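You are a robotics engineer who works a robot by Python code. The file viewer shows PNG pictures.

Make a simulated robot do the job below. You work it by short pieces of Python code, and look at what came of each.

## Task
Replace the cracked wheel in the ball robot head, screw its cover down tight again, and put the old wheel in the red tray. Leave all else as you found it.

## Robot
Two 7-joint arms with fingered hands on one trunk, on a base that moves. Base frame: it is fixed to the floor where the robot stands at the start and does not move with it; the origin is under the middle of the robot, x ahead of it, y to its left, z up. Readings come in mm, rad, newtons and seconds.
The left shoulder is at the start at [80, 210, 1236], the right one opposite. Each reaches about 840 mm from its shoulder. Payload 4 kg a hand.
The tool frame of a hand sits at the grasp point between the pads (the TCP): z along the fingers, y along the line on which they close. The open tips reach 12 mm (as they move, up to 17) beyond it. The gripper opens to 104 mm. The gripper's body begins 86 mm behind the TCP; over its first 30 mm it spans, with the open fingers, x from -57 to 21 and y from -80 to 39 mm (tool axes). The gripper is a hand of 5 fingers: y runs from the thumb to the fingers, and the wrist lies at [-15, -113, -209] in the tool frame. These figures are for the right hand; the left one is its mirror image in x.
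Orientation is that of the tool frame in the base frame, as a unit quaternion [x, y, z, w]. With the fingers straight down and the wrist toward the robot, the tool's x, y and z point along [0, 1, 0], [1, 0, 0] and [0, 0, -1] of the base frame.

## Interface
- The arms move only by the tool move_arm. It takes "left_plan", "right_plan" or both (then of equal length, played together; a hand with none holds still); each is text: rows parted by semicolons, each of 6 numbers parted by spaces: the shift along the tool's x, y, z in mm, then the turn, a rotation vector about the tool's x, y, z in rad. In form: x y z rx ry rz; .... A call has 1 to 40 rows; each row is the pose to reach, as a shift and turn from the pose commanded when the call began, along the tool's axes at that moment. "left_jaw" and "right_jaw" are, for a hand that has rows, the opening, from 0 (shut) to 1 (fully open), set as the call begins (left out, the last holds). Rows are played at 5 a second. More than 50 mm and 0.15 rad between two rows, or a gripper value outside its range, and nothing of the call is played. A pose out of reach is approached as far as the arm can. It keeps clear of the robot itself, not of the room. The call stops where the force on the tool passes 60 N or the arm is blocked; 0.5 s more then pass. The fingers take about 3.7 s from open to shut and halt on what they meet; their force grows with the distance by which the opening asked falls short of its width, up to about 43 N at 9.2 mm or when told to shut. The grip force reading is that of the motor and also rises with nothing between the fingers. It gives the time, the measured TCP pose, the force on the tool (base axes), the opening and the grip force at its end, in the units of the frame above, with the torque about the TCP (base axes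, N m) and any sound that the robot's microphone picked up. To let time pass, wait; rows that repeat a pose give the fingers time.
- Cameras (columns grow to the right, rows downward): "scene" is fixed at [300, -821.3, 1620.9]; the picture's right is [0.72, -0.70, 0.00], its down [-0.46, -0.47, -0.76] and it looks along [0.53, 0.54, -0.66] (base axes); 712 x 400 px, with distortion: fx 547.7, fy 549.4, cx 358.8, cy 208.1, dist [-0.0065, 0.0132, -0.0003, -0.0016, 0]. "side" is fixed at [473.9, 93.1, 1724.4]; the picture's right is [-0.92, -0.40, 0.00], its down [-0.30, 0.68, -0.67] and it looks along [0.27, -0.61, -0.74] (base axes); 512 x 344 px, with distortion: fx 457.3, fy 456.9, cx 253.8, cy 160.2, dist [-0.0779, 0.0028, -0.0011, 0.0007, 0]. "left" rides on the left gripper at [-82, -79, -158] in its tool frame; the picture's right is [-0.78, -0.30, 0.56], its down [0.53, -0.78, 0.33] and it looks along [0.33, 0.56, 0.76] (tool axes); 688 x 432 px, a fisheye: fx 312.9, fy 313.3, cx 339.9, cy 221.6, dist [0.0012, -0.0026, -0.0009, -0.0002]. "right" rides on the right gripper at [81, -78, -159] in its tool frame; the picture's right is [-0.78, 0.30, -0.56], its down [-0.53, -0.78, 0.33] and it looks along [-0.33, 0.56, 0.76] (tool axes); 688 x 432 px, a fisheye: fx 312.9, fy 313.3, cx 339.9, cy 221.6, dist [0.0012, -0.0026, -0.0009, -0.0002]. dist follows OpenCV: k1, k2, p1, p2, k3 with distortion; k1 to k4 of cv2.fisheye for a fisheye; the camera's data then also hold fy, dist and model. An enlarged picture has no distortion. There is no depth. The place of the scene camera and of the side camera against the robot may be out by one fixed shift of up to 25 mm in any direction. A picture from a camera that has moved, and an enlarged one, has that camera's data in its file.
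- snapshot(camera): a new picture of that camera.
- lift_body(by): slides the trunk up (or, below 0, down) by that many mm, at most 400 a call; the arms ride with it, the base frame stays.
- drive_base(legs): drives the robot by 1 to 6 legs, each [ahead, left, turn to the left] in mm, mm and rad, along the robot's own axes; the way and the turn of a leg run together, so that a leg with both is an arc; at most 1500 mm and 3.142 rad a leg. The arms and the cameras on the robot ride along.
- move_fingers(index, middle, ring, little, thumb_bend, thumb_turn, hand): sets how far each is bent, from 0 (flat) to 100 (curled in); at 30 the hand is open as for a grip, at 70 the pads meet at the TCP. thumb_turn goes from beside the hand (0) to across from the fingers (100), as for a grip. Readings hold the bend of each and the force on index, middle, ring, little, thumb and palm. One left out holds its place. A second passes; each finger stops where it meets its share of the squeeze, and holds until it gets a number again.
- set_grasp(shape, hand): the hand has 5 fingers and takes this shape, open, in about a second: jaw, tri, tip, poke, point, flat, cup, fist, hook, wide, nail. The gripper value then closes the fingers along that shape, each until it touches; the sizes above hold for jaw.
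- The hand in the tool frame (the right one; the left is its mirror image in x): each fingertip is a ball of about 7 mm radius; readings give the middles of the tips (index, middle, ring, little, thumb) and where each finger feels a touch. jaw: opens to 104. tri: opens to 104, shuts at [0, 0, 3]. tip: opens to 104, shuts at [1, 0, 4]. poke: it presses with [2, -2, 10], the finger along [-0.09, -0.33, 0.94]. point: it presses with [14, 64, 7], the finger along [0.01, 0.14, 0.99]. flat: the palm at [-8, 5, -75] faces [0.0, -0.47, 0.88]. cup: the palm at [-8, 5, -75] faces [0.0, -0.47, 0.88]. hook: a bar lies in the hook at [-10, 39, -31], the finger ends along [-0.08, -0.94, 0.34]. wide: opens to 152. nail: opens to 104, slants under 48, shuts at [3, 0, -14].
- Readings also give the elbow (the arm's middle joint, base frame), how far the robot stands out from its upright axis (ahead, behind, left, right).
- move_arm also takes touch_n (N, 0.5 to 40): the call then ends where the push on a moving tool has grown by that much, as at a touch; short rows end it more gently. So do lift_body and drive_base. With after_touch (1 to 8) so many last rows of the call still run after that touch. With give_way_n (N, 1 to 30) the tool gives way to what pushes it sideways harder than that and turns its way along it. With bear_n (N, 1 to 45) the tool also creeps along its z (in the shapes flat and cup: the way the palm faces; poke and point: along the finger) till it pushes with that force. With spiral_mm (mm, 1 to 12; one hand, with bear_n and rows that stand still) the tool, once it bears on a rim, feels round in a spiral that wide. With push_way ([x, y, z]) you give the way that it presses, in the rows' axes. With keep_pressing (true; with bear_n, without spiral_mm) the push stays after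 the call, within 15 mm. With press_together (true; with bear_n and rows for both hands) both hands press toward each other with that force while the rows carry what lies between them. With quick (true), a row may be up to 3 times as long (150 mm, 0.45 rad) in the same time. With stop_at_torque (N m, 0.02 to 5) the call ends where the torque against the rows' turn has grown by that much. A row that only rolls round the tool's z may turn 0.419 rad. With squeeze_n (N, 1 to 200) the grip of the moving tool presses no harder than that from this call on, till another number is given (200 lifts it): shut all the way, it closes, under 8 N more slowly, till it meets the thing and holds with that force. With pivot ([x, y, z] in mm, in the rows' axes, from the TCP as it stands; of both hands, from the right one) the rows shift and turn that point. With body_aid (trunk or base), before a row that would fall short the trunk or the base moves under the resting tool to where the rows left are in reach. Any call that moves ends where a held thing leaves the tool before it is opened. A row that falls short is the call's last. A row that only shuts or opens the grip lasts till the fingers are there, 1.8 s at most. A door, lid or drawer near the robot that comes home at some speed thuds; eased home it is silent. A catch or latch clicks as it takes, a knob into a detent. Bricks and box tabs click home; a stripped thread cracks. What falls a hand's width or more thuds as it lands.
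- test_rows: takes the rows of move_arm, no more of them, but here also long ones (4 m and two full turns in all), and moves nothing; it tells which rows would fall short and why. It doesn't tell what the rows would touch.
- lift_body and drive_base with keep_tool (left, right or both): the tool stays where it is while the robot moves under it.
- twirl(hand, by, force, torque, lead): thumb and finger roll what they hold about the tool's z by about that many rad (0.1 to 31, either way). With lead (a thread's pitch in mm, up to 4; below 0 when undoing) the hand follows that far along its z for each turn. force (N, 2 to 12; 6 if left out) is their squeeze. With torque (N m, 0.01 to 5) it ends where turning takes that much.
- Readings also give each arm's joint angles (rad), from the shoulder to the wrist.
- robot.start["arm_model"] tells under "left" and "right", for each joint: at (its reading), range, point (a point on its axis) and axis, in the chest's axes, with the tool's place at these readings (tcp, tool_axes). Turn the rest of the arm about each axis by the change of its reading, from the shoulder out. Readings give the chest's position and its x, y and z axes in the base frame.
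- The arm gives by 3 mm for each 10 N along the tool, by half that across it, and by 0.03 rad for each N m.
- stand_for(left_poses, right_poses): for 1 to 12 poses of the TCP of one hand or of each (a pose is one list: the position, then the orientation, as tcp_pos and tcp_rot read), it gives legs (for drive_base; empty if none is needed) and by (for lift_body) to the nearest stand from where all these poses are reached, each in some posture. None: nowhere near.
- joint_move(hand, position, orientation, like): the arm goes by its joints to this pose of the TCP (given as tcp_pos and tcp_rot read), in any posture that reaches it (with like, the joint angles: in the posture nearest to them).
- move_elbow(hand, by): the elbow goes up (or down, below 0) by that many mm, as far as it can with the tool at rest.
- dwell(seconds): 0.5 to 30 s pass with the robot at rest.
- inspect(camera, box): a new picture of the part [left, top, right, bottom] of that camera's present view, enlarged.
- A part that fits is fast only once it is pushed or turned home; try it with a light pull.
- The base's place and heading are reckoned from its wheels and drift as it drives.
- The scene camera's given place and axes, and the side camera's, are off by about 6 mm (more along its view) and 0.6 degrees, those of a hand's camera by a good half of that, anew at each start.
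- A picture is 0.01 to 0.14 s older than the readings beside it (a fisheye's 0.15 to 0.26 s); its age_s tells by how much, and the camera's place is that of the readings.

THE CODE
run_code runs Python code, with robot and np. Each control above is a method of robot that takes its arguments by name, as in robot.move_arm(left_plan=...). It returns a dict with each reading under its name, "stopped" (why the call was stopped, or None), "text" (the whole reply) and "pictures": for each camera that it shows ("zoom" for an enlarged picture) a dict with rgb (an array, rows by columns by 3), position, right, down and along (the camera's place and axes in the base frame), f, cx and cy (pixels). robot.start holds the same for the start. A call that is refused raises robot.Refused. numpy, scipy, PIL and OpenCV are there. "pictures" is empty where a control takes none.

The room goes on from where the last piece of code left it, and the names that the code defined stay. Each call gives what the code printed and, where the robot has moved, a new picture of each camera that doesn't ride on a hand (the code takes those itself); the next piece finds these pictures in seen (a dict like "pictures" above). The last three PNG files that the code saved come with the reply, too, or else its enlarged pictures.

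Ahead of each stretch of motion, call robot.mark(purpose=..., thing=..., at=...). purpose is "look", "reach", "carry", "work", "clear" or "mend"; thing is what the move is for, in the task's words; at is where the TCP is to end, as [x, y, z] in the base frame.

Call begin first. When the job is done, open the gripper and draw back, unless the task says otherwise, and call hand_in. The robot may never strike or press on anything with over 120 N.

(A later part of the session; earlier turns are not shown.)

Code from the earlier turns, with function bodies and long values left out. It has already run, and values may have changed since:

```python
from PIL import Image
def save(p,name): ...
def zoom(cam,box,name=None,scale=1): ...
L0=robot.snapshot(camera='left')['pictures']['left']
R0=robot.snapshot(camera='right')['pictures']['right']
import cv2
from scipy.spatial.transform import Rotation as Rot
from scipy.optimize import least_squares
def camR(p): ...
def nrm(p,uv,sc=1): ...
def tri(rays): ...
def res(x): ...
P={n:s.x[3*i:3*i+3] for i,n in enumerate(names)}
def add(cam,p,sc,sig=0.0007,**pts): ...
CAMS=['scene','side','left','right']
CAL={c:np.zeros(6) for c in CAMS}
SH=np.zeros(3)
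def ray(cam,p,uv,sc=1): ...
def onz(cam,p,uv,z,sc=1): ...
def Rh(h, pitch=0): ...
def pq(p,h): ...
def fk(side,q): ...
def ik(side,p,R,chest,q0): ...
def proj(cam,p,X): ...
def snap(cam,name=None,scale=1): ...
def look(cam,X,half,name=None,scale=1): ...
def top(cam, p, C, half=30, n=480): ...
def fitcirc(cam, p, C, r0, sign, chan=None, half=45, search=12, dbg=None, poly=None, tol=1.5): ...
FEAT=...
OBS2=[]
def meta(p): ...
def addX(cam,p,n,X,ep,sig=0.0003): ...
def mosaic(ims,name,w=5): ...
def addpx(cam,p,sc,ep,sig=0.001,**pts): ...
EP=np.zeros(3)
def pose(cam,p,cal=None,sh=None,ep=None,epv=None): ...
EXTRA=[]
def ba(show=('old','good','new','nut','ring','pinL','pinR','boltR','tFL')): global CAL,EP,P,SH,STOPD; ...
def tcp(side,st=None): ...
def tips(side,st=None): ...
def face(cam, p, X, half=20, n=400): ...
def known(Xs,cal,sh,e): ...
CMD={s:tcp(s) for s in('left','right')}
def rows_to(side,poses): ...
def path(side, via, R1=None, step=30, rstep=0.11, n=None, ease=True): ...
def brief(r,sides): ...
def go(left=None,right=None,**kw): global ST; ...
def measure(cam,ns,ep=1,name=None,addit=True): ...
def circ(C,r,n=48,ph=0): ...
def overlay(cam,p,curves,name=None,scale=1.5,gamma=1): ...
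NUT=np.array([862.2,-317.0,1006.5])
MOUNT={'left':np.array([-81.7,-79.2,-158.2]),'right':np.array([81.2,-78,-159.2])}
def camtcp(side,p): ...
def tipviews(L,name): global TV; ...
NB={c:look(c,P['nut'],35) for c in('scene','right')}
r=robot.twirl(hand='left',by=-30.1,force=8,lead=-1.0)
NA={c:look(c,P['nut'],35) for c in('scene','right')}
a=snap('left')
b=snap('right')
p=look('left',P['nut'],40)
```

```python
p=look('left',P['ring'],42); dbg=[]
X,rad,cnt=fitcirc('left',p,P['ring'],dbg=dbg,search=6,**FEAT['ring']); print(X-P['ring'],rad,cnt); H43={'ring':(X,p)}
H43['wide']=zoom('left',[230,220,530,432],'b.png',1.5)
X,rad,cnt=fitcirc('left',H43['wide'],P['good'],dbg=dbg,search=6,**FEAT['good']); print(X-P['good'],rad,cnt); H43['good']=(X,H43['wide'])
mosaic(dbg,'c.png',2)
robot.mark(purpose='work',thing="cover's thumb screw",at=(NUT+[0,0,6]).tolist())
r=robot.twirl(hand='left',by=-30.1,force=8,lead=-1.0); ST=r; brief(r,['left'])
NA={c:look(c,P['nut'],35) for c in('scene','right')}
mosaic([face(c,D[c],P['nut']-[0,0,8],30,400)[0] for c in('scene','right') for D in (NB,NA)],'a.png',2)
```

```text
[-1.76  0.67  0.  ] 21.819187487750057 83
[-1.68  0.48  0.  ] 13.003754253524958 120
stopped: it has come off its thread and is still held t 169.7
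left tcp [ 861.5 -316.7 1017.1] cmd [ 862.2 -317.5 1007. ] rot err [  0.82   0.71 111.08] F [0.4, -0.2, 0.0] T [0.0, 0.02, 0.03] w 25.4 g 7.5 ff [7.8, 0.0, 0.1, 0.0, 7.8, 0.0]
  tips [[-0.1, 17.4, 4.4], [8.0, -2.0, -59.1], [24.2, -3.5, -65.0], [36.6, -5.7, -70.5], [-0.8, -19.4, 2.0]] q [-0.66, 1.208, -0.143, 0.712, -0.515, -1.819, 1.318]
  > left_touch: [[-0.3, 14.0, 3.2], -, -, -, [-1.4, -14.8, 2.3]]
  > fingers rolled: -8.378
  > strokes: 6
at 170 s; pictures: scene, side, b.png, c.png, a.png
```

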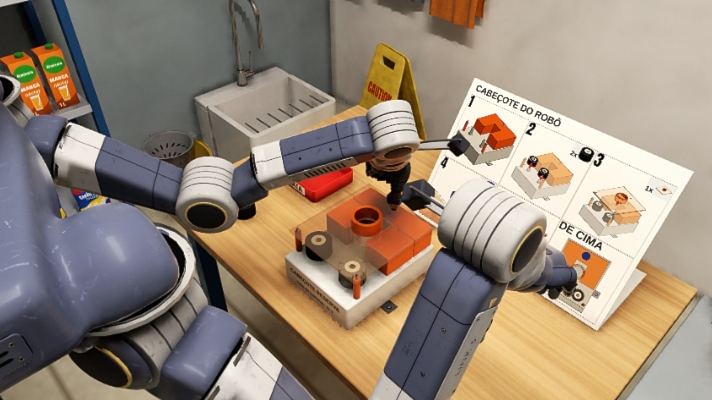

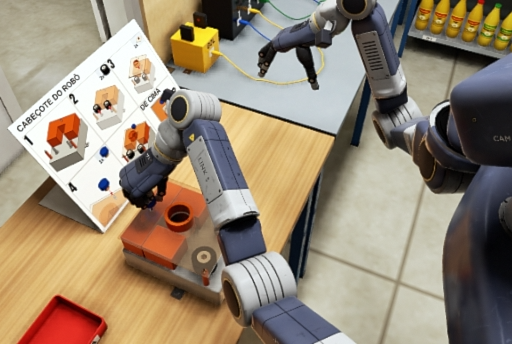

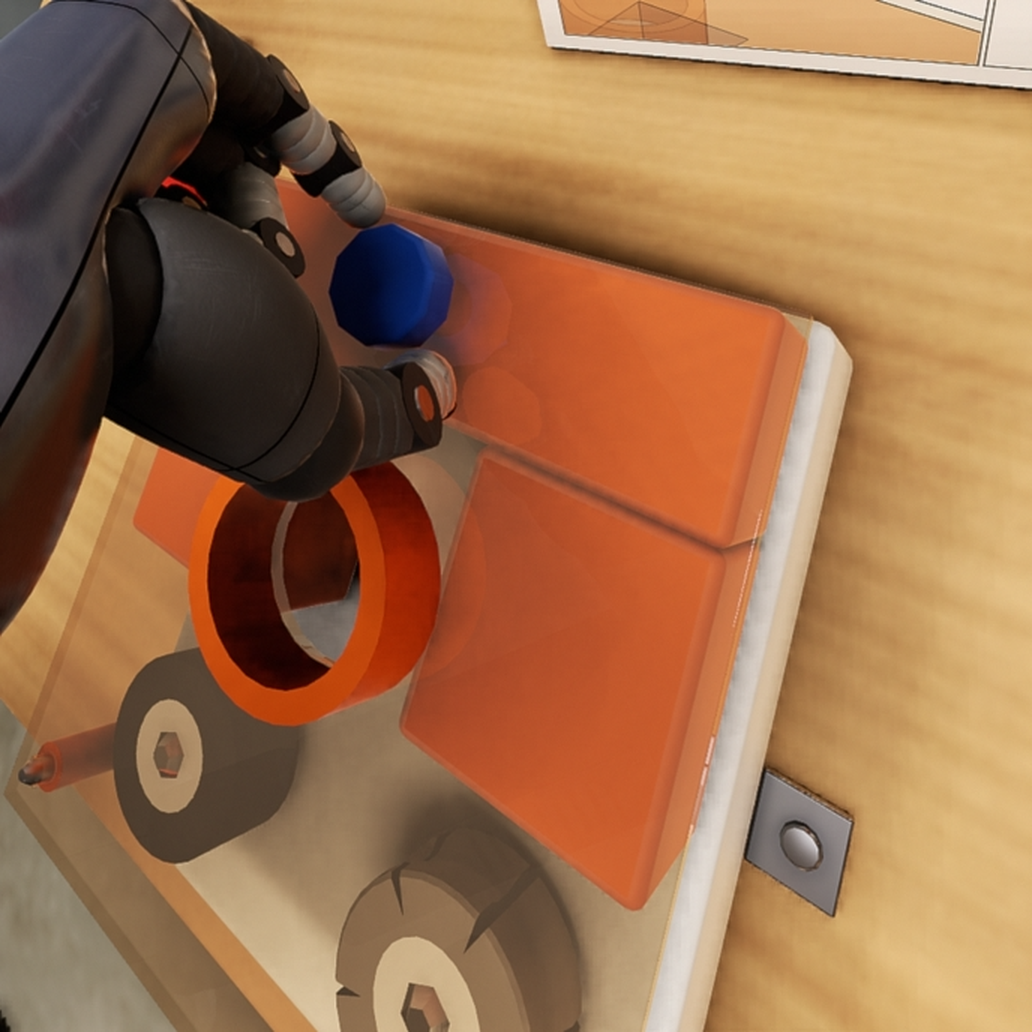

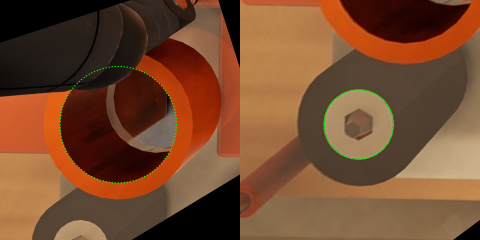

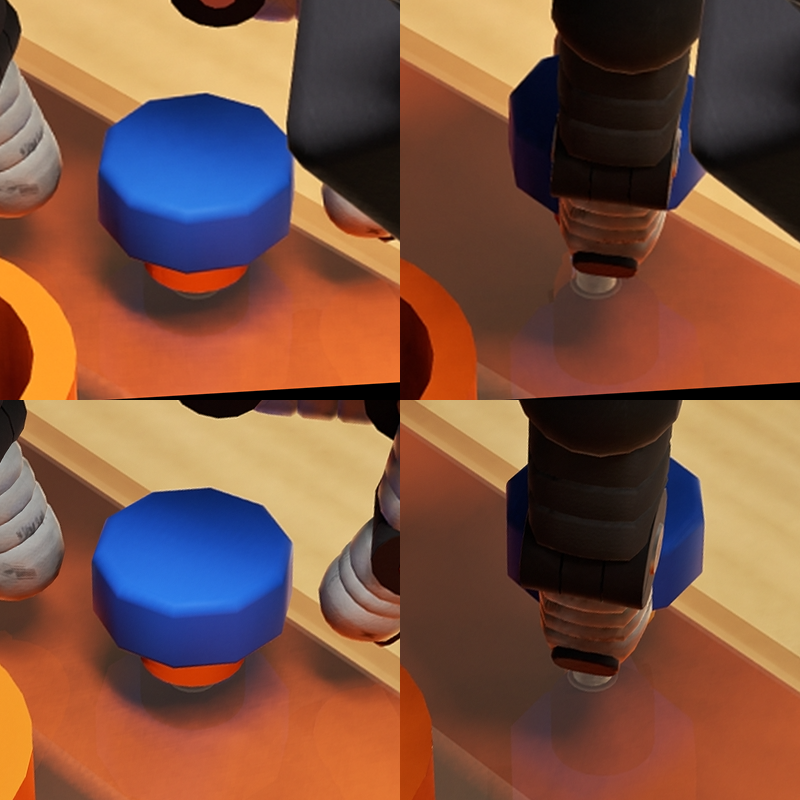

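```python
for n in('ring','good'): addX('left',H43[n][1],n,H43[n][0],1,0.0004)
addpx('left',H43['wide'],1.5,1,boltR=(799,845),pinL=(22,776),cFR=(814,317))
CN={'left':1,'right':2}
def sync(side,reset=False,cam=True):
    # running mean of the noisy readings as the estimate of the commanded pose
    t,R=tcp(side); ms=[(t,R)]
    if cam:
        p=snap(side); Rc=camR(p)@MR[side].T; ms.append((p['position']-Rc@MOUNT[side],Rc))
    if reset: CN[side]=0
    for t,R in ms:
        CN[side]=min(CN[side]+1,12); g=1/CN[side]; p0,R0=CMD[side]
        CMD[side]=(p0+g*(t-p0),Rot.from_rotvec(g*Rot.from_matrix(R@R0.T).as_rotvec()).as_matrix()@R0)
    return ms
MR={'left':tcp('left',robot.start)[1].T@camR(L0),'right':tcp('right',robot.start)[1].T@camR(R0)}
print(MR['left'].T,MR['right'].T)
Mx=np.diag([-1,1,1.]); m=Rot.from_matrix([MR['left'],Mx@MR['right']@Mx]).mean().as_matrix(); MR={'left':m,'right':Mx@m@Mx}
def hd(R): return round(float(np.degrees(np.arctan2(R[1,1],R[0,1]))),2),(R[:2,2]*57.3).round(2)
for t,R in sync('left',True): print(t,hd(R))
NH=look('left',CMD['left'][0],40)
SPOT=np.array([745,-140,898.])
robot.mark(purpose='carry',thing="cover's thumb screw",at=SPOT.tolist())
p0,R_=CMD['left']
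ps=[(p0+[0,0,7],R_)]
sv=CMD['left']; CMD['left']=ps[0]; ps+=path('left',[p0+[0,0,85],SPOT+[0,0,220],SPOT+[0,0,14]],Rh(-30),step=24); CMD['left']=sv
t_=robot.test_rows(left_plan=rows_to('left',ps))['text']; print(t_)
if t_.startswith('every row'):
    r=go(left=ps)
    for t,R in sync('left'): print(t,hd(R))
    NH2=look('left',CMD['left'][0],40); mosaic([NH['rgb'][:680,:680],NH2['rgb'][:680,:680]],'a.png',2)
    look('scene',CMD['left'][0]-[0,0,10],45,'b.png'); snap('left','c.png')
```

```text
[[-0.78 -0.3   0.56]
 [ 0.54 -0.78  0.33]
 [ 0.33  0.56  0.76]] [[-0.77  0.3  -0.56]
 [-0.54 -0.77  0.33]
 [-0.33  0.56  0.76]]
[ 861.5 -316.7 1017.1] (43.08, array([-0.92, -0.1 ]))
[ 861.06 -318.37 1018.06] (43.24, array([-1.04, -0.27]))
every row is in reach
left fingertips at the last pose, as now bent (base frame): [[762.0, -148.0, 908.0], [748.0, -131.0, 971.0], [755.0, -116.0, 977.0], [759.0, -104.0, 982.0], [729.0, -130.0, 909.0]]
stopped: None t 173.3
left tcp [ 746.6 -137.9  911.5] cmd [ 745. -140.  912.] rot err [-0.18 -0.37  0.16] F [-0.4, 0.6, -0.2] T [-0.02, 0.01, 0.0] w 30.9 g 42.8 ff [28.6, 0.0, 0.0, 0.0, 28.5, 0.0]
  tips [[0.9, 29.3, 2.5], [8.0, -2.0, -59.1], [24.2, -3.5, -65.0], [36.6, -5.7, -70.5], [3.9, -6.6, -1.0]] q [-0.091, 0.265, -0.068, 1.881, 0.229, -1.52, -0.291]
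  > left_touch: [[0.5, 26.8, 1.5], -, -, -, [3.2, -2.3, -0.4]]
  > left joints allow a turn about the tool's z of: [3.316, -3.665]
[ 746.6 -137.9  911.5] (-29.84, array([ 0.37, -0.18]))
[ 744.99 -138.44  910.94] (-29.77, array([ 0.25, -0.05]))
at 173 s; pictures: scene, side, a.png, b.png, c.png
```

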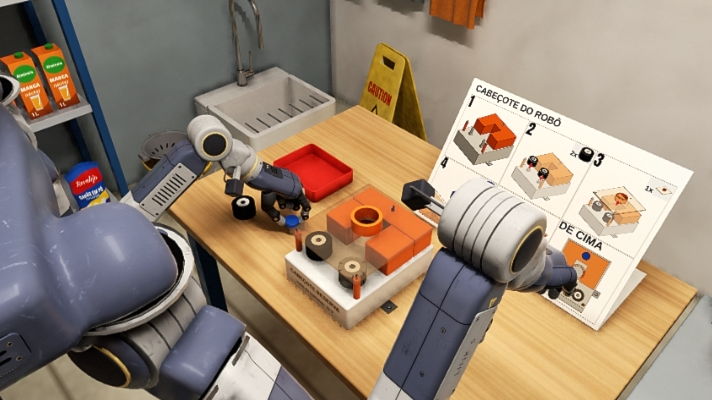

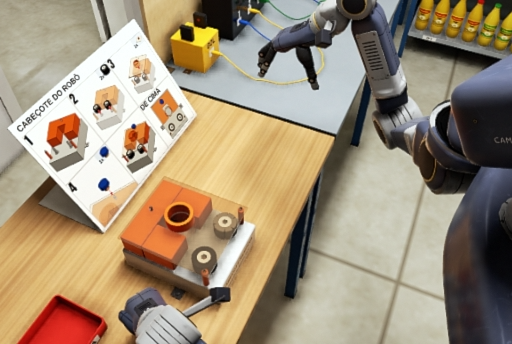

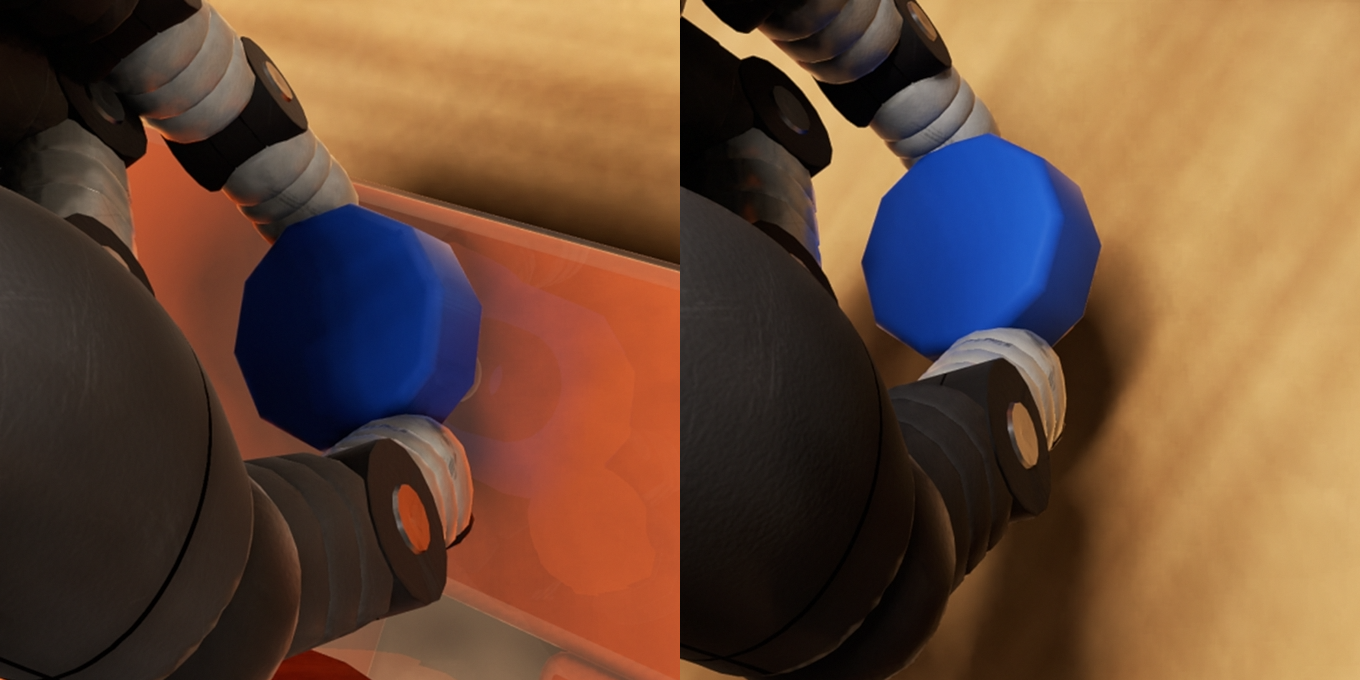

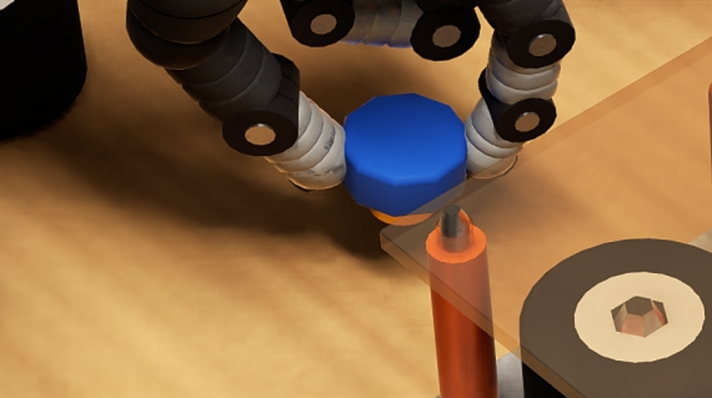

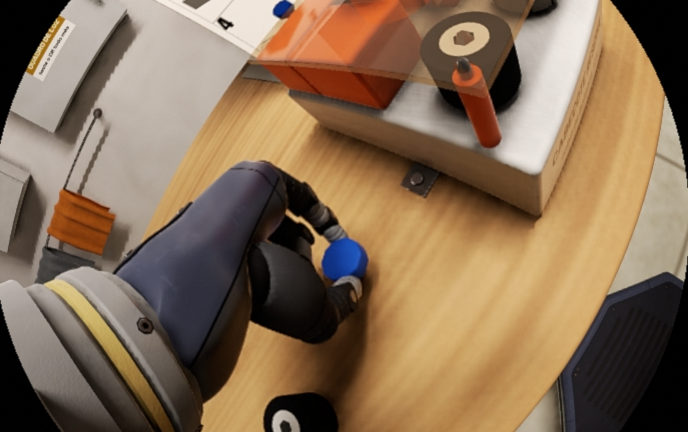

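```python
STUD0=np.array([862,-317.7,992.])
SV={c:look(c,STUD0,25) for c in('scene','side','right')}
mosaic([face(c,SV[c],STUD0,12,400)[0] for c in SV],'a.png',3)
M=measure('left',['good'])
robot.mark(purpose='carry',thing="cover's thumb screw",at=SPOT.tolist())
p0,R_=CMD['left']
r=go(left=[(p0-[0,0,1.5*i],Rh(-30)) for i in range(1,15)],left_jaw=0,squeeze_n=8,touch_n=2)
for t,R in sync('left'): print(t,hd(R))
look('left',CMD['left'][0],40,'c.png'); look('scene',CMD['left'][0]-[0,0,10],45,'b.png');
```

```text
left good [-0.19  0.04  0.  ] 13.08 120
planned [ 745.4  -139.08  890.61]
stopped: stopped in row 11 (left hand): the force on the tool changed by as much as was asked; the commanded pose now lies on the row's line, as far along as the tool got t 176.0
left tcp [ 746.9 -139.9  900. ] cmd [ 746.9 -139.9  900. ] rot err [0. 0. 0.] F [0.2, 0.2, 0.8] T [-0.05, -0.01, 0.01] w 23.6 g 8.0 ff [8.2, 0.0, 0.0, 0.0, 8.1, 0.0]
  tips [[0.7, 16.7, 4.4], [8.0, -2.0, -59.1], [24.5, -4.5, -65.3], [36.9, -5.2, -70.0], [-0.2, -21.3, 2.9]] q [-0.091, 0.246, -0.072, 1.855, 0.225, -1.484, -0.304]
  > left_touch: [[-0.2, 13.1, 4.7], -, -, -, [0.2, -16.0, 3.2]]
  > left joints allow a turn about the tool's z of: [3.316, -3.665]
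  > stopped in row 11 (left hand): the force on the tool changed by as much as was asked; the commanded pose now lies on the row's line, as far along as the tool got
[ 746.9 -139.9  900. ] (-30.15, array([-0.02,  0.26]))
[ 745.69 -139.33  900.15] (-30.0, array([-0.02,  0.34]))
at 176 s; pictures: scene, side, a.png, c.png, b.png
```

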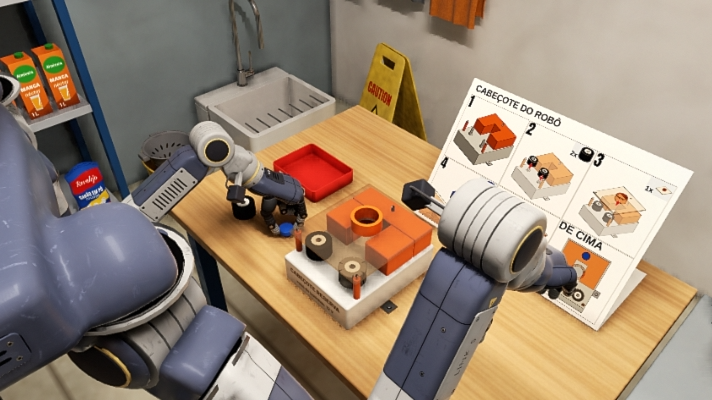

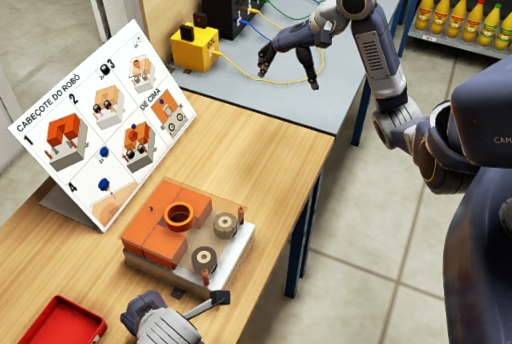

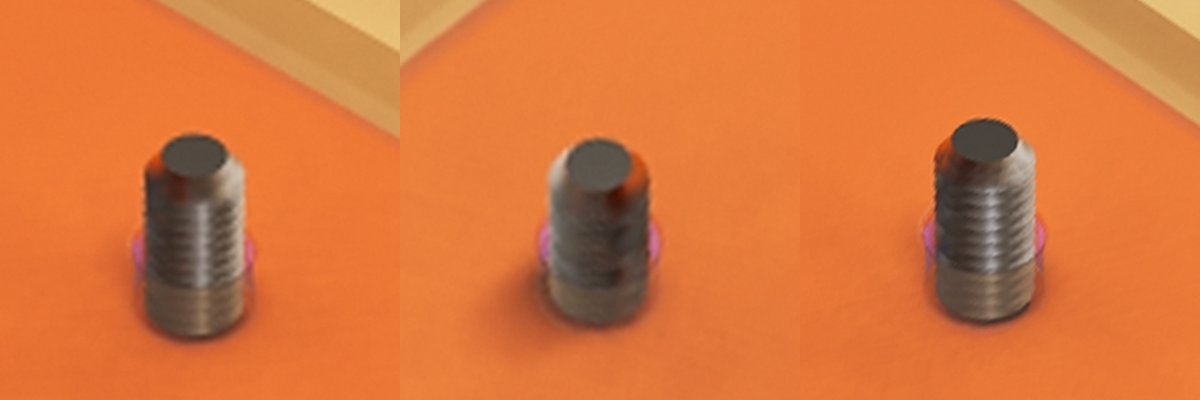

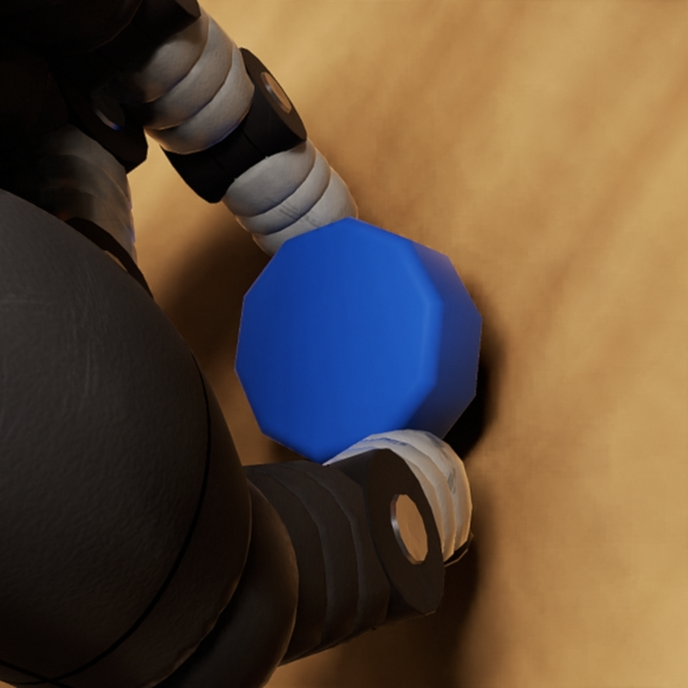

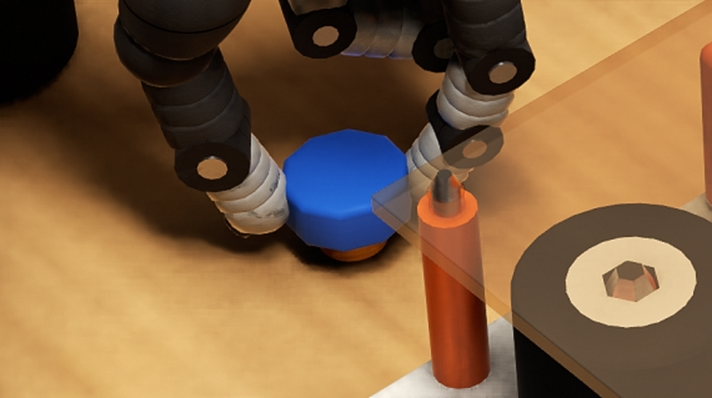

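```python
RING=P['ring'].copy()
robot.mark(purpose='reach',thing='cover',at=(RING+[0,0,35]).tolist())
r=robot.set_grasp(shape='tri',hand='right'); ST=r; sync('right'); brief(r,['right'])
n=13
pr=path('right',[RING+[-20,-80,110],RING+[0,0,90],RING+[0,0,35]],Rh(40),n=n)
p0,R_=CMD['left']
pl=[(p0,R_)]*3+path('left',[p0+[0,0,50],[735,-135,990]],Rh(-40),n=n-3)
t_=robot.test_rows(left_plan=rows_to('left',pl),right_plan=rows_to('right',pr))['text']; print(t_)
if t_.startswith('every row'):
    r=go(left=pl,right=pr,left_jaw=0.6,right_jaw=0.74)
    for s_ in('left','right'):
        for t,R in sync(s_): print(s_,t,hd(R))
    a=snap('left');b=snap('right'); Image.fromarray(np.vstack([a['rgb'],b['rgb']]).astype(np.uint8)).save('a.png')
```

```text
stopped: None t 176.9
right tcp [ 698.7 -644.9 1132.2] cmd [ 699.08 -644.54 1131.24] rot err [-0.03 -0.04  0.04] F [-0.3, -0.6, 0.0] T [-0.02, -0.03, 0.0] w 102.1 g 0.1 ff [0.1, 0.0, 0.0, 0.0, 0.1, 0.0]
  tips [[8.7, 58.4, 2.7], [-9.6, 59.4, 3.7], [-24.9, -6.9, -52.9], [-37.3, -9.1, -56.6], [-0.4, -59.3, 1.1]] q [1.114, 1.051, -0.445, 1.834, 0.939, -2.014, -0.002]
  > left_touch: [[-0.4, 13.0, 3.9], -, -, -, [0.3, -15.8, 2.5]]
every row is in reach
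left fingertips at the last pose, as now bent (base frame): [[748.0, -145.0, 985.0], [738.0, -127.0, 1048.0], [748.0, -112.0, 1055.0], [754.0, -102.0, 1059.0], [718.0, -120.0, 986.0]]
right fingertips at the last pose, as now bent (base frame): [[831.0, -270.0, 1046.0], [844.0, -283.0, 1045.0], [803.0, -338.0, 1102.0], [809.0, -348.0, 1106.0], [747.0, -352.0, 1047.0]]
stopped: None t 180.6
left tcp [ 734.8 -134.2  987.5] cmd [ 735. -135.  990.] rot err [-0.1  -0.05  0.05] F [-0.1, 0.4, 0.8] T [0.01, -0.02, -0.02] w 64.8 g 0.0 ff [0.0, 0.0, 0.1, 0.0, 0.0, 0.0]
  tips [[-0.6, 38.0, 4.0], [8.8, -4.7, -47.2], [25.3, -6.8, -54.8], [35.7, -8.0, -62.3], [0.4, -39.5, 3.2]] q [-0.047, 0.471, -0.047, 1.953, 0.38, -1.838, -0.382]
right tcp [ 793.1 -313.9 1048.1] cmd [ 793.83 -316.19 1047.46] rot err [0.15 0.06 0.1 ] F [0.0, 0.3, -0.1] T [-0.01, 0.01, -0.02] w 76.2 g 0.0 ff [0.0, 0.0, 0.0, 0.0, 0.0, 0.1]
  tips [[7.7, 46.3, 3.9], [-9.6, 45.0, 4.2], [-25.1, -7.1, -55.6], [-36.0, -8.1, -61.7], [-0.2, -46.7, 2.4]] q [0.602, 1.15, -1.07, 1.71, 1.052, -1.443, 0.162]
  > left joints allow a turn about the tool's z of: [3.316, -3.84]
  > right joints allow a turn about the tool's z of: [3.142, -2.269]
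left [ 734.8 -134.2  987.5] (-39.95, array([ 0.05, -0.1 ]))
left [ 735.13 -135.13  987.6 ] (-39.86, array([0.1 , 0.01]))
right [ 793.1 -313.9 1048.1] (40.1, array([-0.06,  0.15]))
right [ 791.86 -315.47 1048.31] (40.04, array([ 0.  , -0.03]))
at 181 s; pictures: scene, side, a.png
```

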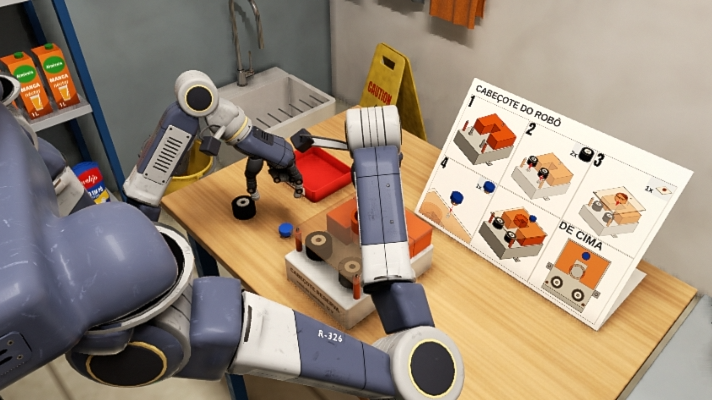

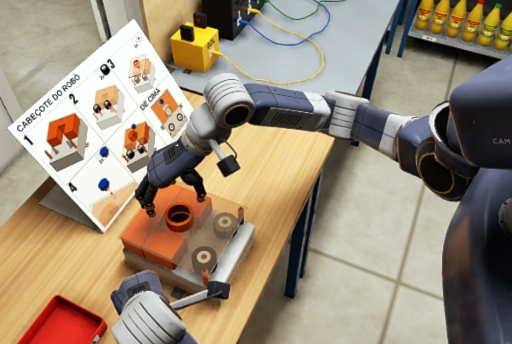

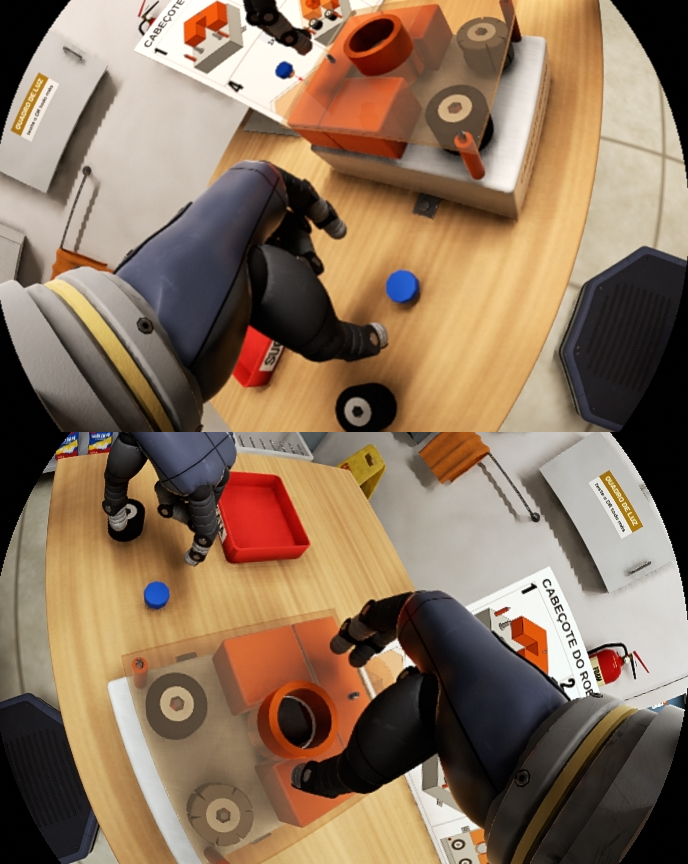

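```python
for c,(u,v) in dict(scene=(194,155),side=(199,165),right=(185,139)).items():
    _,ex,ey=face(c,SV[c],STUD0,12,400); addX(c,SV[c],'stud',STUD0+ex*(u-199.5)*.06+ey*(v-199.5)*.06,1,0.0003)
ML=measure('left',['ring','old','good','new'],name='a.png'); MRr=measure('right',['ring','old','good'],name='b.png')
def ba(show=('old','good','new','stud','ring','pinL','pinR','boltR')):
    global P,CAL,SH,EP,STOPD
    names=sorted({o[2] for o in OBS2}); N=len(names); G={}
    for o in OBS2: G.setdefault((o[0],o[5] if o[0] in('left','right') else 0,tuple(np.round(o[1]['position'],1))),[]).append(o)
    keys=list(G); hs=[k for k in keys if k[0] in('left','right')]
    GD={k:(np.array([names.index(o[2]) for o in v]),np.array([o[3] for o in v]),np.array([o[4] for o in v])[:,None],v[0][1]) for k,v in G.items()}
    X0=np.array([P[n] if n in P else tri([(pose(o[0],o[1])[1],pose(o[0],o[1])[0]@o[3]) for o in OBS2 if o[2]==n])[0] for n in names])
    def res(x):
        X=x[:N*3].reshape(-1,3); d=x[N*3:N*3+24].reshape(4,6); sh=x[N*3+24:N*3+27]; e=x[N*3+27:N*3+30]; sd=x[N*3+30:].reshape(-1,6); cal=dict(zip(CAMS,d))
        r=[sh/12,e/[6,6,0.01],(sd/[.75,.75,.75,.0015,.0015,.0015]).ravel(),[(X[names.index('old'),2]-X[names.index('good'),2])/0.15]]
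        for i in range(4): r+=[d[i,:3]/(np.array([3.5,3.5,7])*(1 if i<2 else .65)), d[i,3:]/(0.006 if i<2 else 0.0035)]
        for k,(ix,m,sg,p) in GD.items():
            R,t=pose(k[0],p,cal,sh,k[1],e)
            if k in hs: s_=sd[hs.index(k)]; t=t+s_[:3]; R=cv2.Rodrigues(s_[3:].copy())[0]@R
            q=(X[ix]-t)@R; r.append(((q/np.linalg.norm(q,axis=1)[:,None]-m)/sg).ravel())
        for f in EXTRA: r.append(np.atleast_1d(f(dict(zip(names,X)),cal,sh,e)))
        return np.concatenate(r)
    s=least_squares(res,np.r_[X0.ravel(),np.concatenate([CAL[c] for c in CAMS]),SH,EP,np.zeros(6*len(hs))],x_scale='jac',loss='soft_l1',f_scale=2)
    sd=np.sqrt(np.diag(np.linalg.inv(s.jac.T@s.jac)))
    P.update({n:s.x[3*i:3*i+3] for i,n in enumerate(names)}); CAL=dict(zip(CAMS,s.x[N*3:N*3+24].reshape(4,6))); SH=s.x[N*3+24:N*3+27]; EP=s.x[N*3+27:N*3+30]; STOPD=dict(zip(hs,s.x[N*3+30:].reshape(-1,6)))
    for n in show:
        if n in names: i=names.index(n); print(n,P[n],'+-',sd[3*i:3*i+3])
    print(s.x[N*3:N*3+24].reshape(4,6)*[1,1,1,57.3,57.3,57.3],SH,EP*[1,1,57.3],round(s.cost,1),len(s.fun)-len(s.x))
ba()
print(CMD['right'][0],CMD['left'][0])
```

```text
left ring [ 0.55 -1.66  0.  ] 21.73 118
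left old [ 1.02 -1.38  0.  ] 12.92 120
left good [ 1.1 -2.   0. ] 12.92 120
left new [ 1.67 -3.05  0.  ] 12.95 120
right ring [-0.83 -0.48  0.  ] 22.12 116
right old [-1.64 -1.08  0.  ] 13.11 120
right good [-1.83 -0.29  0.  ] 13.07 120
old [ 717.2  -359.21  973.57] +- [0.45 0.42 0.77]
good [ 718.91 -271.33  973.59] +- [0.46 0.43 0.77]
new [723.1  -24.24 909.71] +- [0.87 0.85 1.33]
stud [ 860.9  -318.01  996.74] +- [0.62 0.47 0.85]
ring [ 793.12 -316.75 1013.53] +- [0.45 0.38 0.71]
pinL [ 699.68 -238.95  993.69] +- [0.53 0.51 0.83]
pinR [ 696.51 -390.31  995.02] +- [0.53 0.5  0.89]
boltR [ 756.59 -412.65  885.42] +- [0.58 0.51 1.09]
[[-2.34 -1.77 -8.82  0.51  0.25 -0.17]
 [-0.28  0.25  7.61 -0.07  0.09 -0.14]
 [-5.77  0.4   0.49 -0.21 -0.26 -0.13]
 [ 2.81  3.1   0.02  0.06  0.09  0.03]] [-16.5    7.39  15.53] [ 0.4  -3.48 -0.12] 65.0 283
[ 793.38 -315.69 1047.71] [ 734.99 -134.92  989.39]
at 181 s; pictures: a.png, b.png
```

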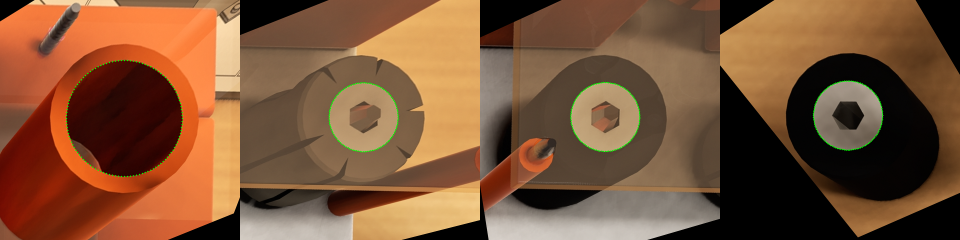

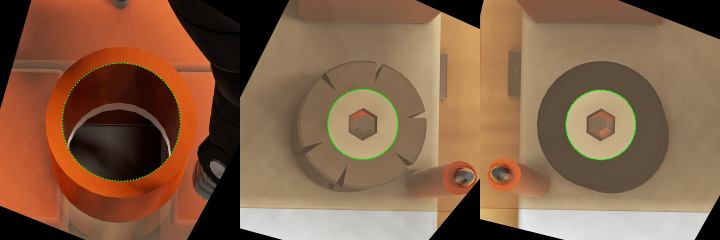

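```python
GR=np.array([793.0,-316.6,1005.5])
robot.mark(purpose='reach',thing='cover',at=GR.tolist())
r=go(right=path('right',[GR+[0,0,20],GR],Rh(40),step=12),right_jaw=0.64)
for t,R in sync('right'): print(t,hd(R))
r=go(right=[CMD['right']]*4,right_jaw=0,squeeze_n=14)
for t,R in sync('right'): print(t,hd(R))
HOME_R=CMD['right']; print(HOME_R[0])
def covviews(name):
    D={n:look('right',P[n]-[0,0,4],22) for n in('pinL','pinR','stud')}
    mosaic([cv2.resize(D[n]['rgb'].astype(np.uint8),(460,460)) for n in D],name,3); return D
CV0=covviews('a.png'); RG0=snap('right','b.png'); RR0=look('right',P['ring'],42)
```

```text
stopped: None t 181.9
right tcp [ 795.5 -311.3 1023. ] cmd [ 793.  -316.6 1005.5] rot err [-0.15 -0.31  0.05] F [6.5, 7.7, 30.8] T [-0.57, 0.63, 0.02] w 61.1 g 0.1 ff [0.0, 0.1, 0.0, 0.1, 30.9, 0.0]
  tips [[8.7, 41.3, 3.3], [-8.7, 41.0, 4.1], [-25.5, -6.9, -55.6], [-37.2, -7.4, -62.6], [-0.5, -30.4, 2.3]] q [0.618, 1.094, -1.127, 1.702, 1.0, -1.381, 0.143]
  > right_touch: [-, -, -, -, [-1.0, -29.0, 9.3]]
  > right joints allow a turn about the tool's z of: [2.967, -2.793]
[ 795.5 -311.3 1023. ] (40.05, array([ 0.31, -0.15]))
[ 794.21 -312.27 1022.5 ] (39.99, array([ 0.28, -0.24]))
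stopped: None t 184.1
right tcp [ 793.3 -315.  1008.5] cmd [ 793.46 -315.4  1009.81] rot err [ 0.1  -0.08 -0.06] F [0.2, 0.2, -0.1] T [-0.02, 0.03, -0.01] w 46.5 g 13.7 ff [7.3, 6.4, 0.0, 0.0, 13.3, 0.1]
  tips [[7.8, 29.6, 4.3], [-9.0, 30.0, 3.5], [-24.2, -7.7, -63.3], [-35.9, -7.4, -68.0], [1.0, -32.7, 3.3]] q [0.642, 1.058, -1.152, 1.716, 0.977, -1.361, 0.133]
  > left_mean force: [0.07, -0.09, 0.1]
  > right_mean force: [0.86, 0.29, 1.49]
  > right_touch: [[9.0, 26.1, 4.4], [-7.0, 25.5, 4.0], -, -, [0.8, -27.5, 3.3]]
  > right joints allow a turn about the tool's z of: [2.967, -2.793]
[ 793.3 -315.  1008.5] (39.95, array([0.15, 0.06]))
[ 792.43 -315.87 1006.82] (39.87, array([ 0.11, -0.02]))
[ 793.34 -315.4  1009.38]
at 184 s; pictures: scene, side, a.png, b.png
```

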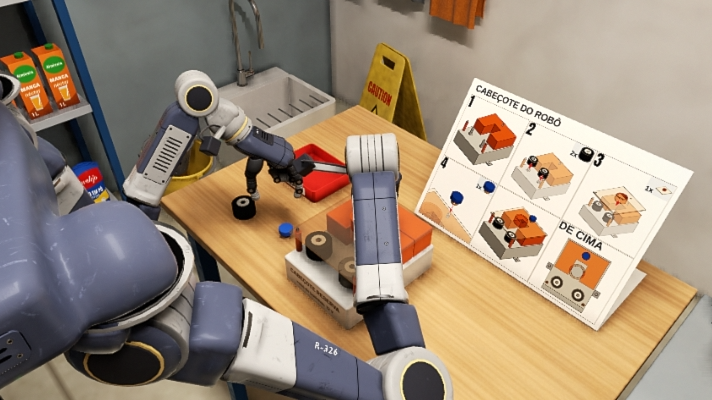

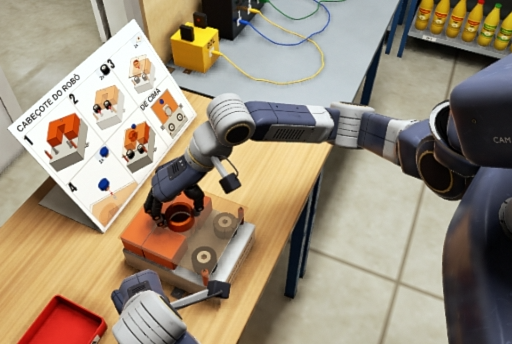

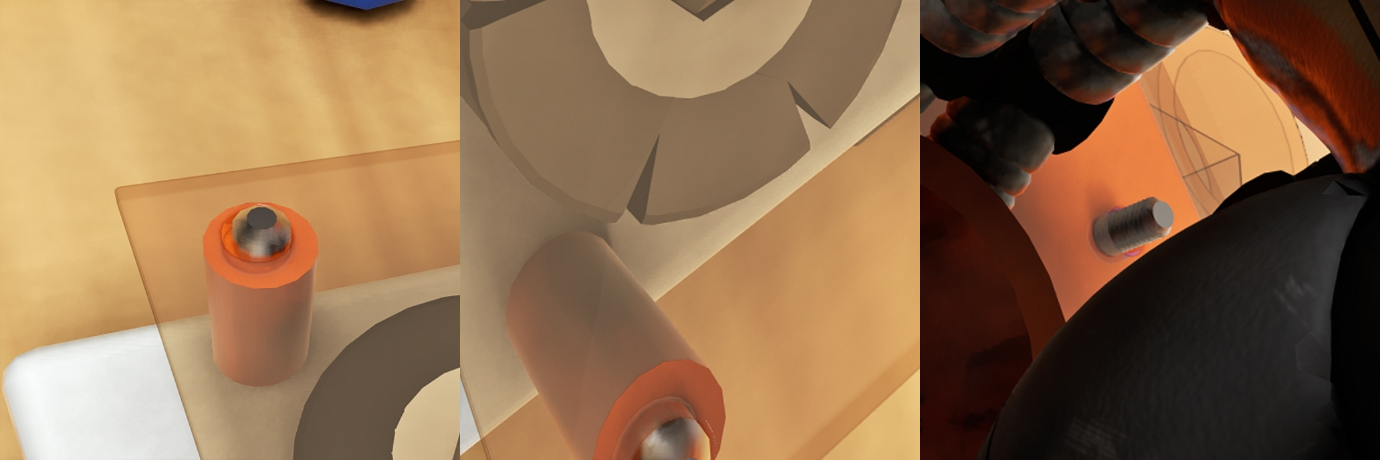

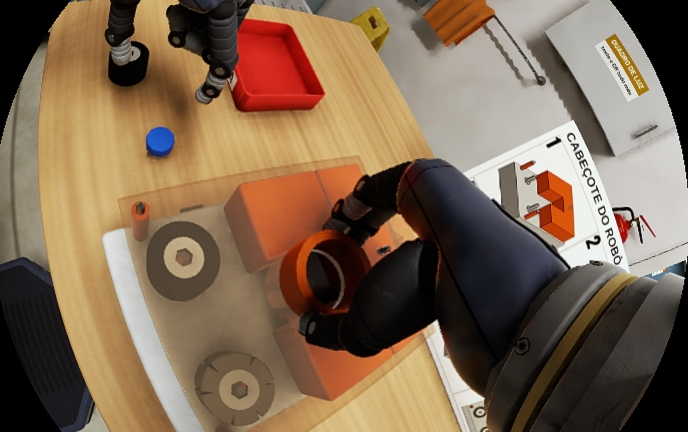

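```python
CMD['right']=(np.array([792.9,-315.9,1006.7]),Rh(40)); CN['right']=4; HOME_R=CMD['right']
MH=measure('right',['ring','old','good']); HP=meta(RG0)
CW0=zoom('right',[105,140,385,420])
robot.mark(purpose='carry',thing='cover',at=[780,-570,1060])
p0,R_=CMD['right']
r=go(right=[(p0+[0,0,d],R_) for d in (3,7,11,16,21,26)],touch_n=12)
print(tcp('right')[0],camtcp('right',snap('right')))
CV1=covviews('a.png'); snap('right','b.png'); snap('left','c.png');
```

```text
right ring [0.16 0.32 0.  ] 21.79 59
right old [0.83 0.6  0.  ] 12.95 120
right good [0.75 0.59 0.  ] 12.94 120
stopped: None t 185.7
right tcp [ 791.5 -314.5 1033.1] cmd [ 792.9 -315.9 1032.7] rot err [ 0.06 -0.15 -0.05] F [-1.1, -1.2, -2.3] T [0.0, -0.03, -0.02] w 46.4 g 14.1 ff [6.8, 6.2, 0.1, 0.0, 13.2, 0.0]
  tips [[7.8, 29.6, 4.3], [-9.0, 30.0, 3.5], [-24.8, -4.5, -65.8], [-36.9, -6.1, -70.3], [1.0, -32.7, 3.3]] q [0.62, 1.112, -1.101, 1.719, 1.021, -1.415, 0.152]
  > right_touch: [[9.6, 24.6, 4.5], [-7.4, 25.6, 4.1], -, -, [0.1, -28.2, 3.0]]
  > right joints allow a turn about the tool's z of: [3.142, -2.793]
[ 791.5 -314.5 1033.1] [ 793.46 -316.32 1032.99]
at 186 s; pictures: scene, side, a.png, b.png, c.png
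```

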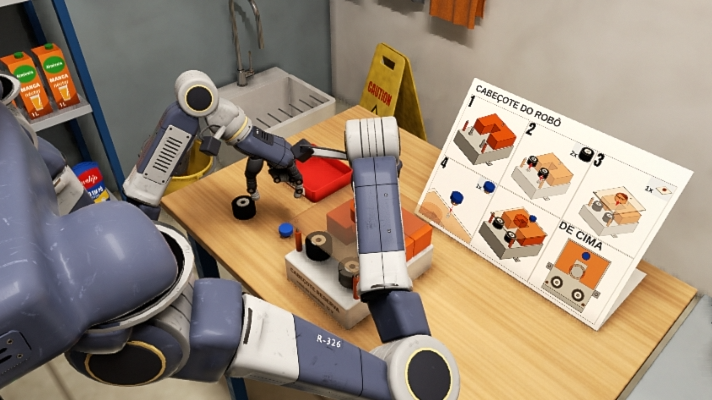

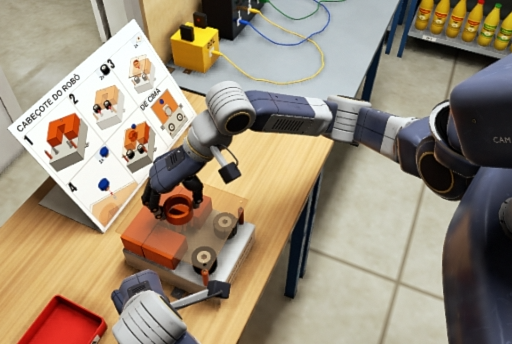

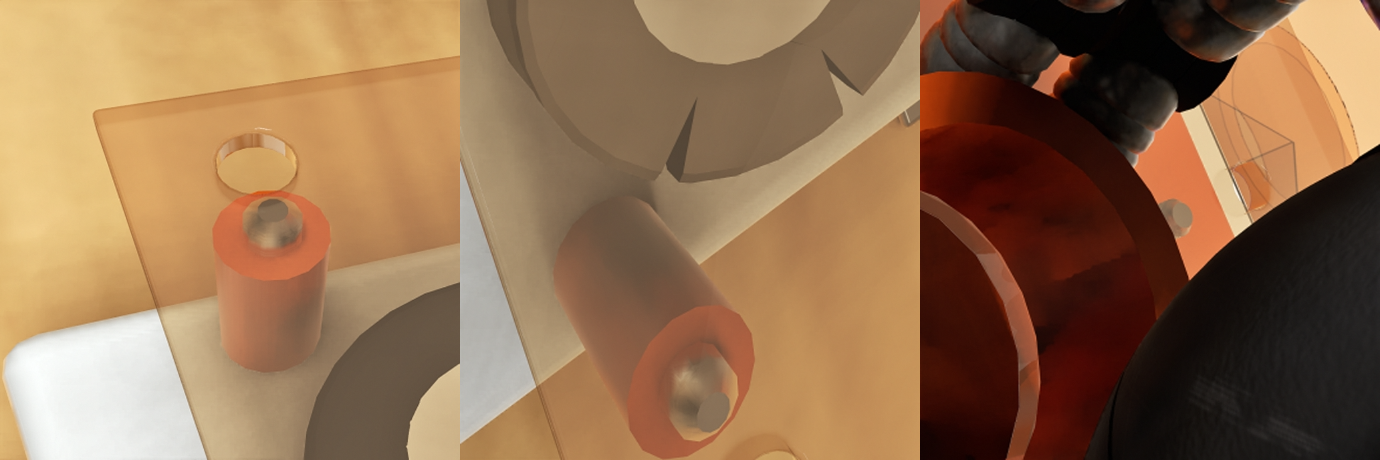

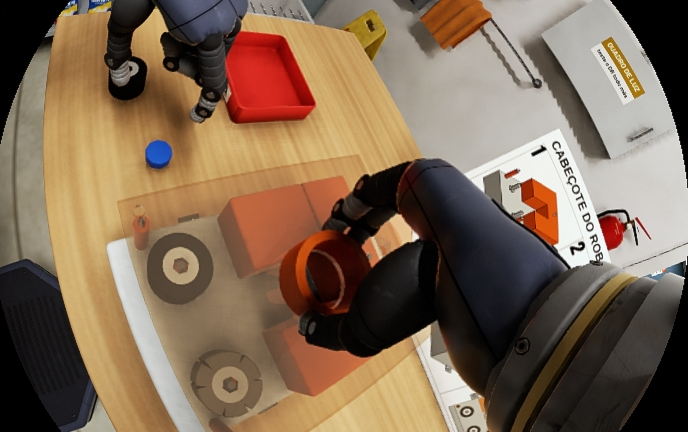

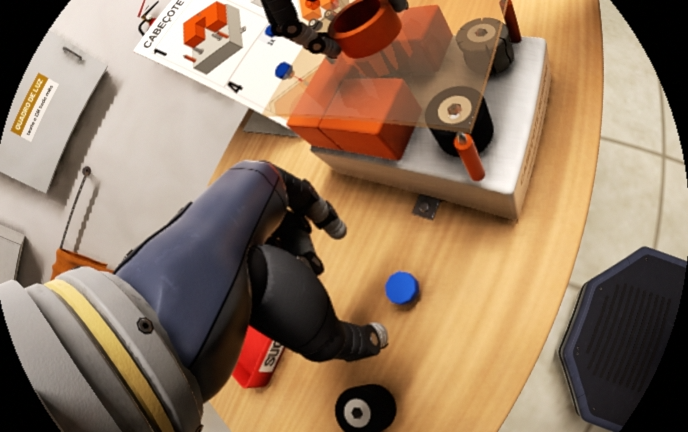

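```python
sync('right'); CW1=zoom('right',[105,140,385,420])
OLD=P['old'].copy(); HW=-66
robot.mark(purpose='reach',thing='cracked wheel',at=(OLD+[0,0,32]).tolist())
r=robot.set_grasp(shape='tri',hand='left'); ST=r; sync('left')
n=14
p0,R_=CMD['right']; HOLD=np.array([780,-575,1060.])
pr=path('right',[p0+[0,-20,35],HOLD],R_,n=n-2); pr+=[pr[-1]]*2
p0,R_=CMD['left']
pl=path('left',[p0+[0,0,75],OLD+[0,0,120],OLD+[0,0,32]],Rh(HW),n=n)
t_=robot.test_rows(left_plan=rows_to('left',pl),right_plan=rows_to('right',pr))['text']; print(t_)
if t_.startswith('every row'):
    r=go(left=pl,right=pr,left_jaw=0.6)
    for s_ in('left','right'):
        for t,R in sync(s_): print(s_,t,hd(R))
    a=snap('left');b=snap('right'); Image.fromarray(np.vstack([a['rgb'],b['rgb']]).astype(np.uint8)).save('a.png')
```

```text
every row is in reach
left fingertips at the last pose, as now bent (base frame): [[732.0, -415.0, 1004.0], [748.0, -406.0, 1001.0], [737.0, -342.0, 1061.0], [746.0, -336.0, 1068.0], [693.0, -305.0, 1004.0]]
right fingertips at the last pose, as now bent (base frame): [[797.0, -548.0, 1057.0], [808.0, -562.0, 1057.0], [792.0, -596.0, 1127.0], [798.0, -606.0, 1131.0], [754.0, -596.0, 1058.0]]
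stopped: None t 190.6
left tcp [ 716.9 -358.5 1005.2] cmd [ 717.2  -359.21 1005.57] rot err [-0.27  0.18  0.13] F [-0.6, 0.1, 0.4] T [-0.02, -0.01, -0.01] w 62.4 g 0.0 ff [0.0, 0.0, 0.0, 0.0, 0.0, 0.0]
  tips [[-8.8, 38.4, 4.2], [9.1, 37.9, 4.4], [25.3, -6.8, -54.8], [35.9, -9.1, -62.7], [-0.4, -39.3, 3.0]] q [-0.433, 0.75, -0.23, 1.567, 0.454, -1.679, -0.295]
right tcp [ 779.9 -574.7 1061. ] cmd [ 780. -575. 1060.] rot err [-0.17  0.25 -0.03] F [0.7, 0.2, -2.5] T [0.0, 0.02, -0.01] w 46.4 g 13.9 ff [7.0, 6.2, 0.0, 0.0, 13.5, 0.0]
  tips [[7.8, 29.6, 4.3], [-9.0, 30.0, 3.5], [-24.8, -4.5, -65.8], [-36.9, -6.1, -70.3], [1.0, -32.7, 3.3]] q [1.119, 1.15, -0.904, 1.513, 1.375, -1.59, -0.518]
  > right_touch: [[9.7, 24.9, 4.5], [-7.0, 25.1, 4.5], -, -, [0.7, -27.6, 2.3]]
  > left joints allow a turn about the tool's z of: [1.92, -2.793]
  > right joints allow a turn about the tool's z of: [3.491, -2.269]
left [ 716.9 -358.5 1005.2] (-65.87, array([-0.18, -0.27]))
left [ 715.77 -359.09 1005.51] (-65.85, array([-0.39, -0.2 ]))
right [ 779.9 -574.7 1061. ] (39.95, array([-0.2 , -0.16]))
right [ 779.38 -575.6  1060.55] (39.91, array([-0.16, -0.28]))
at 191 s; pictures: scene, side, a.png
```

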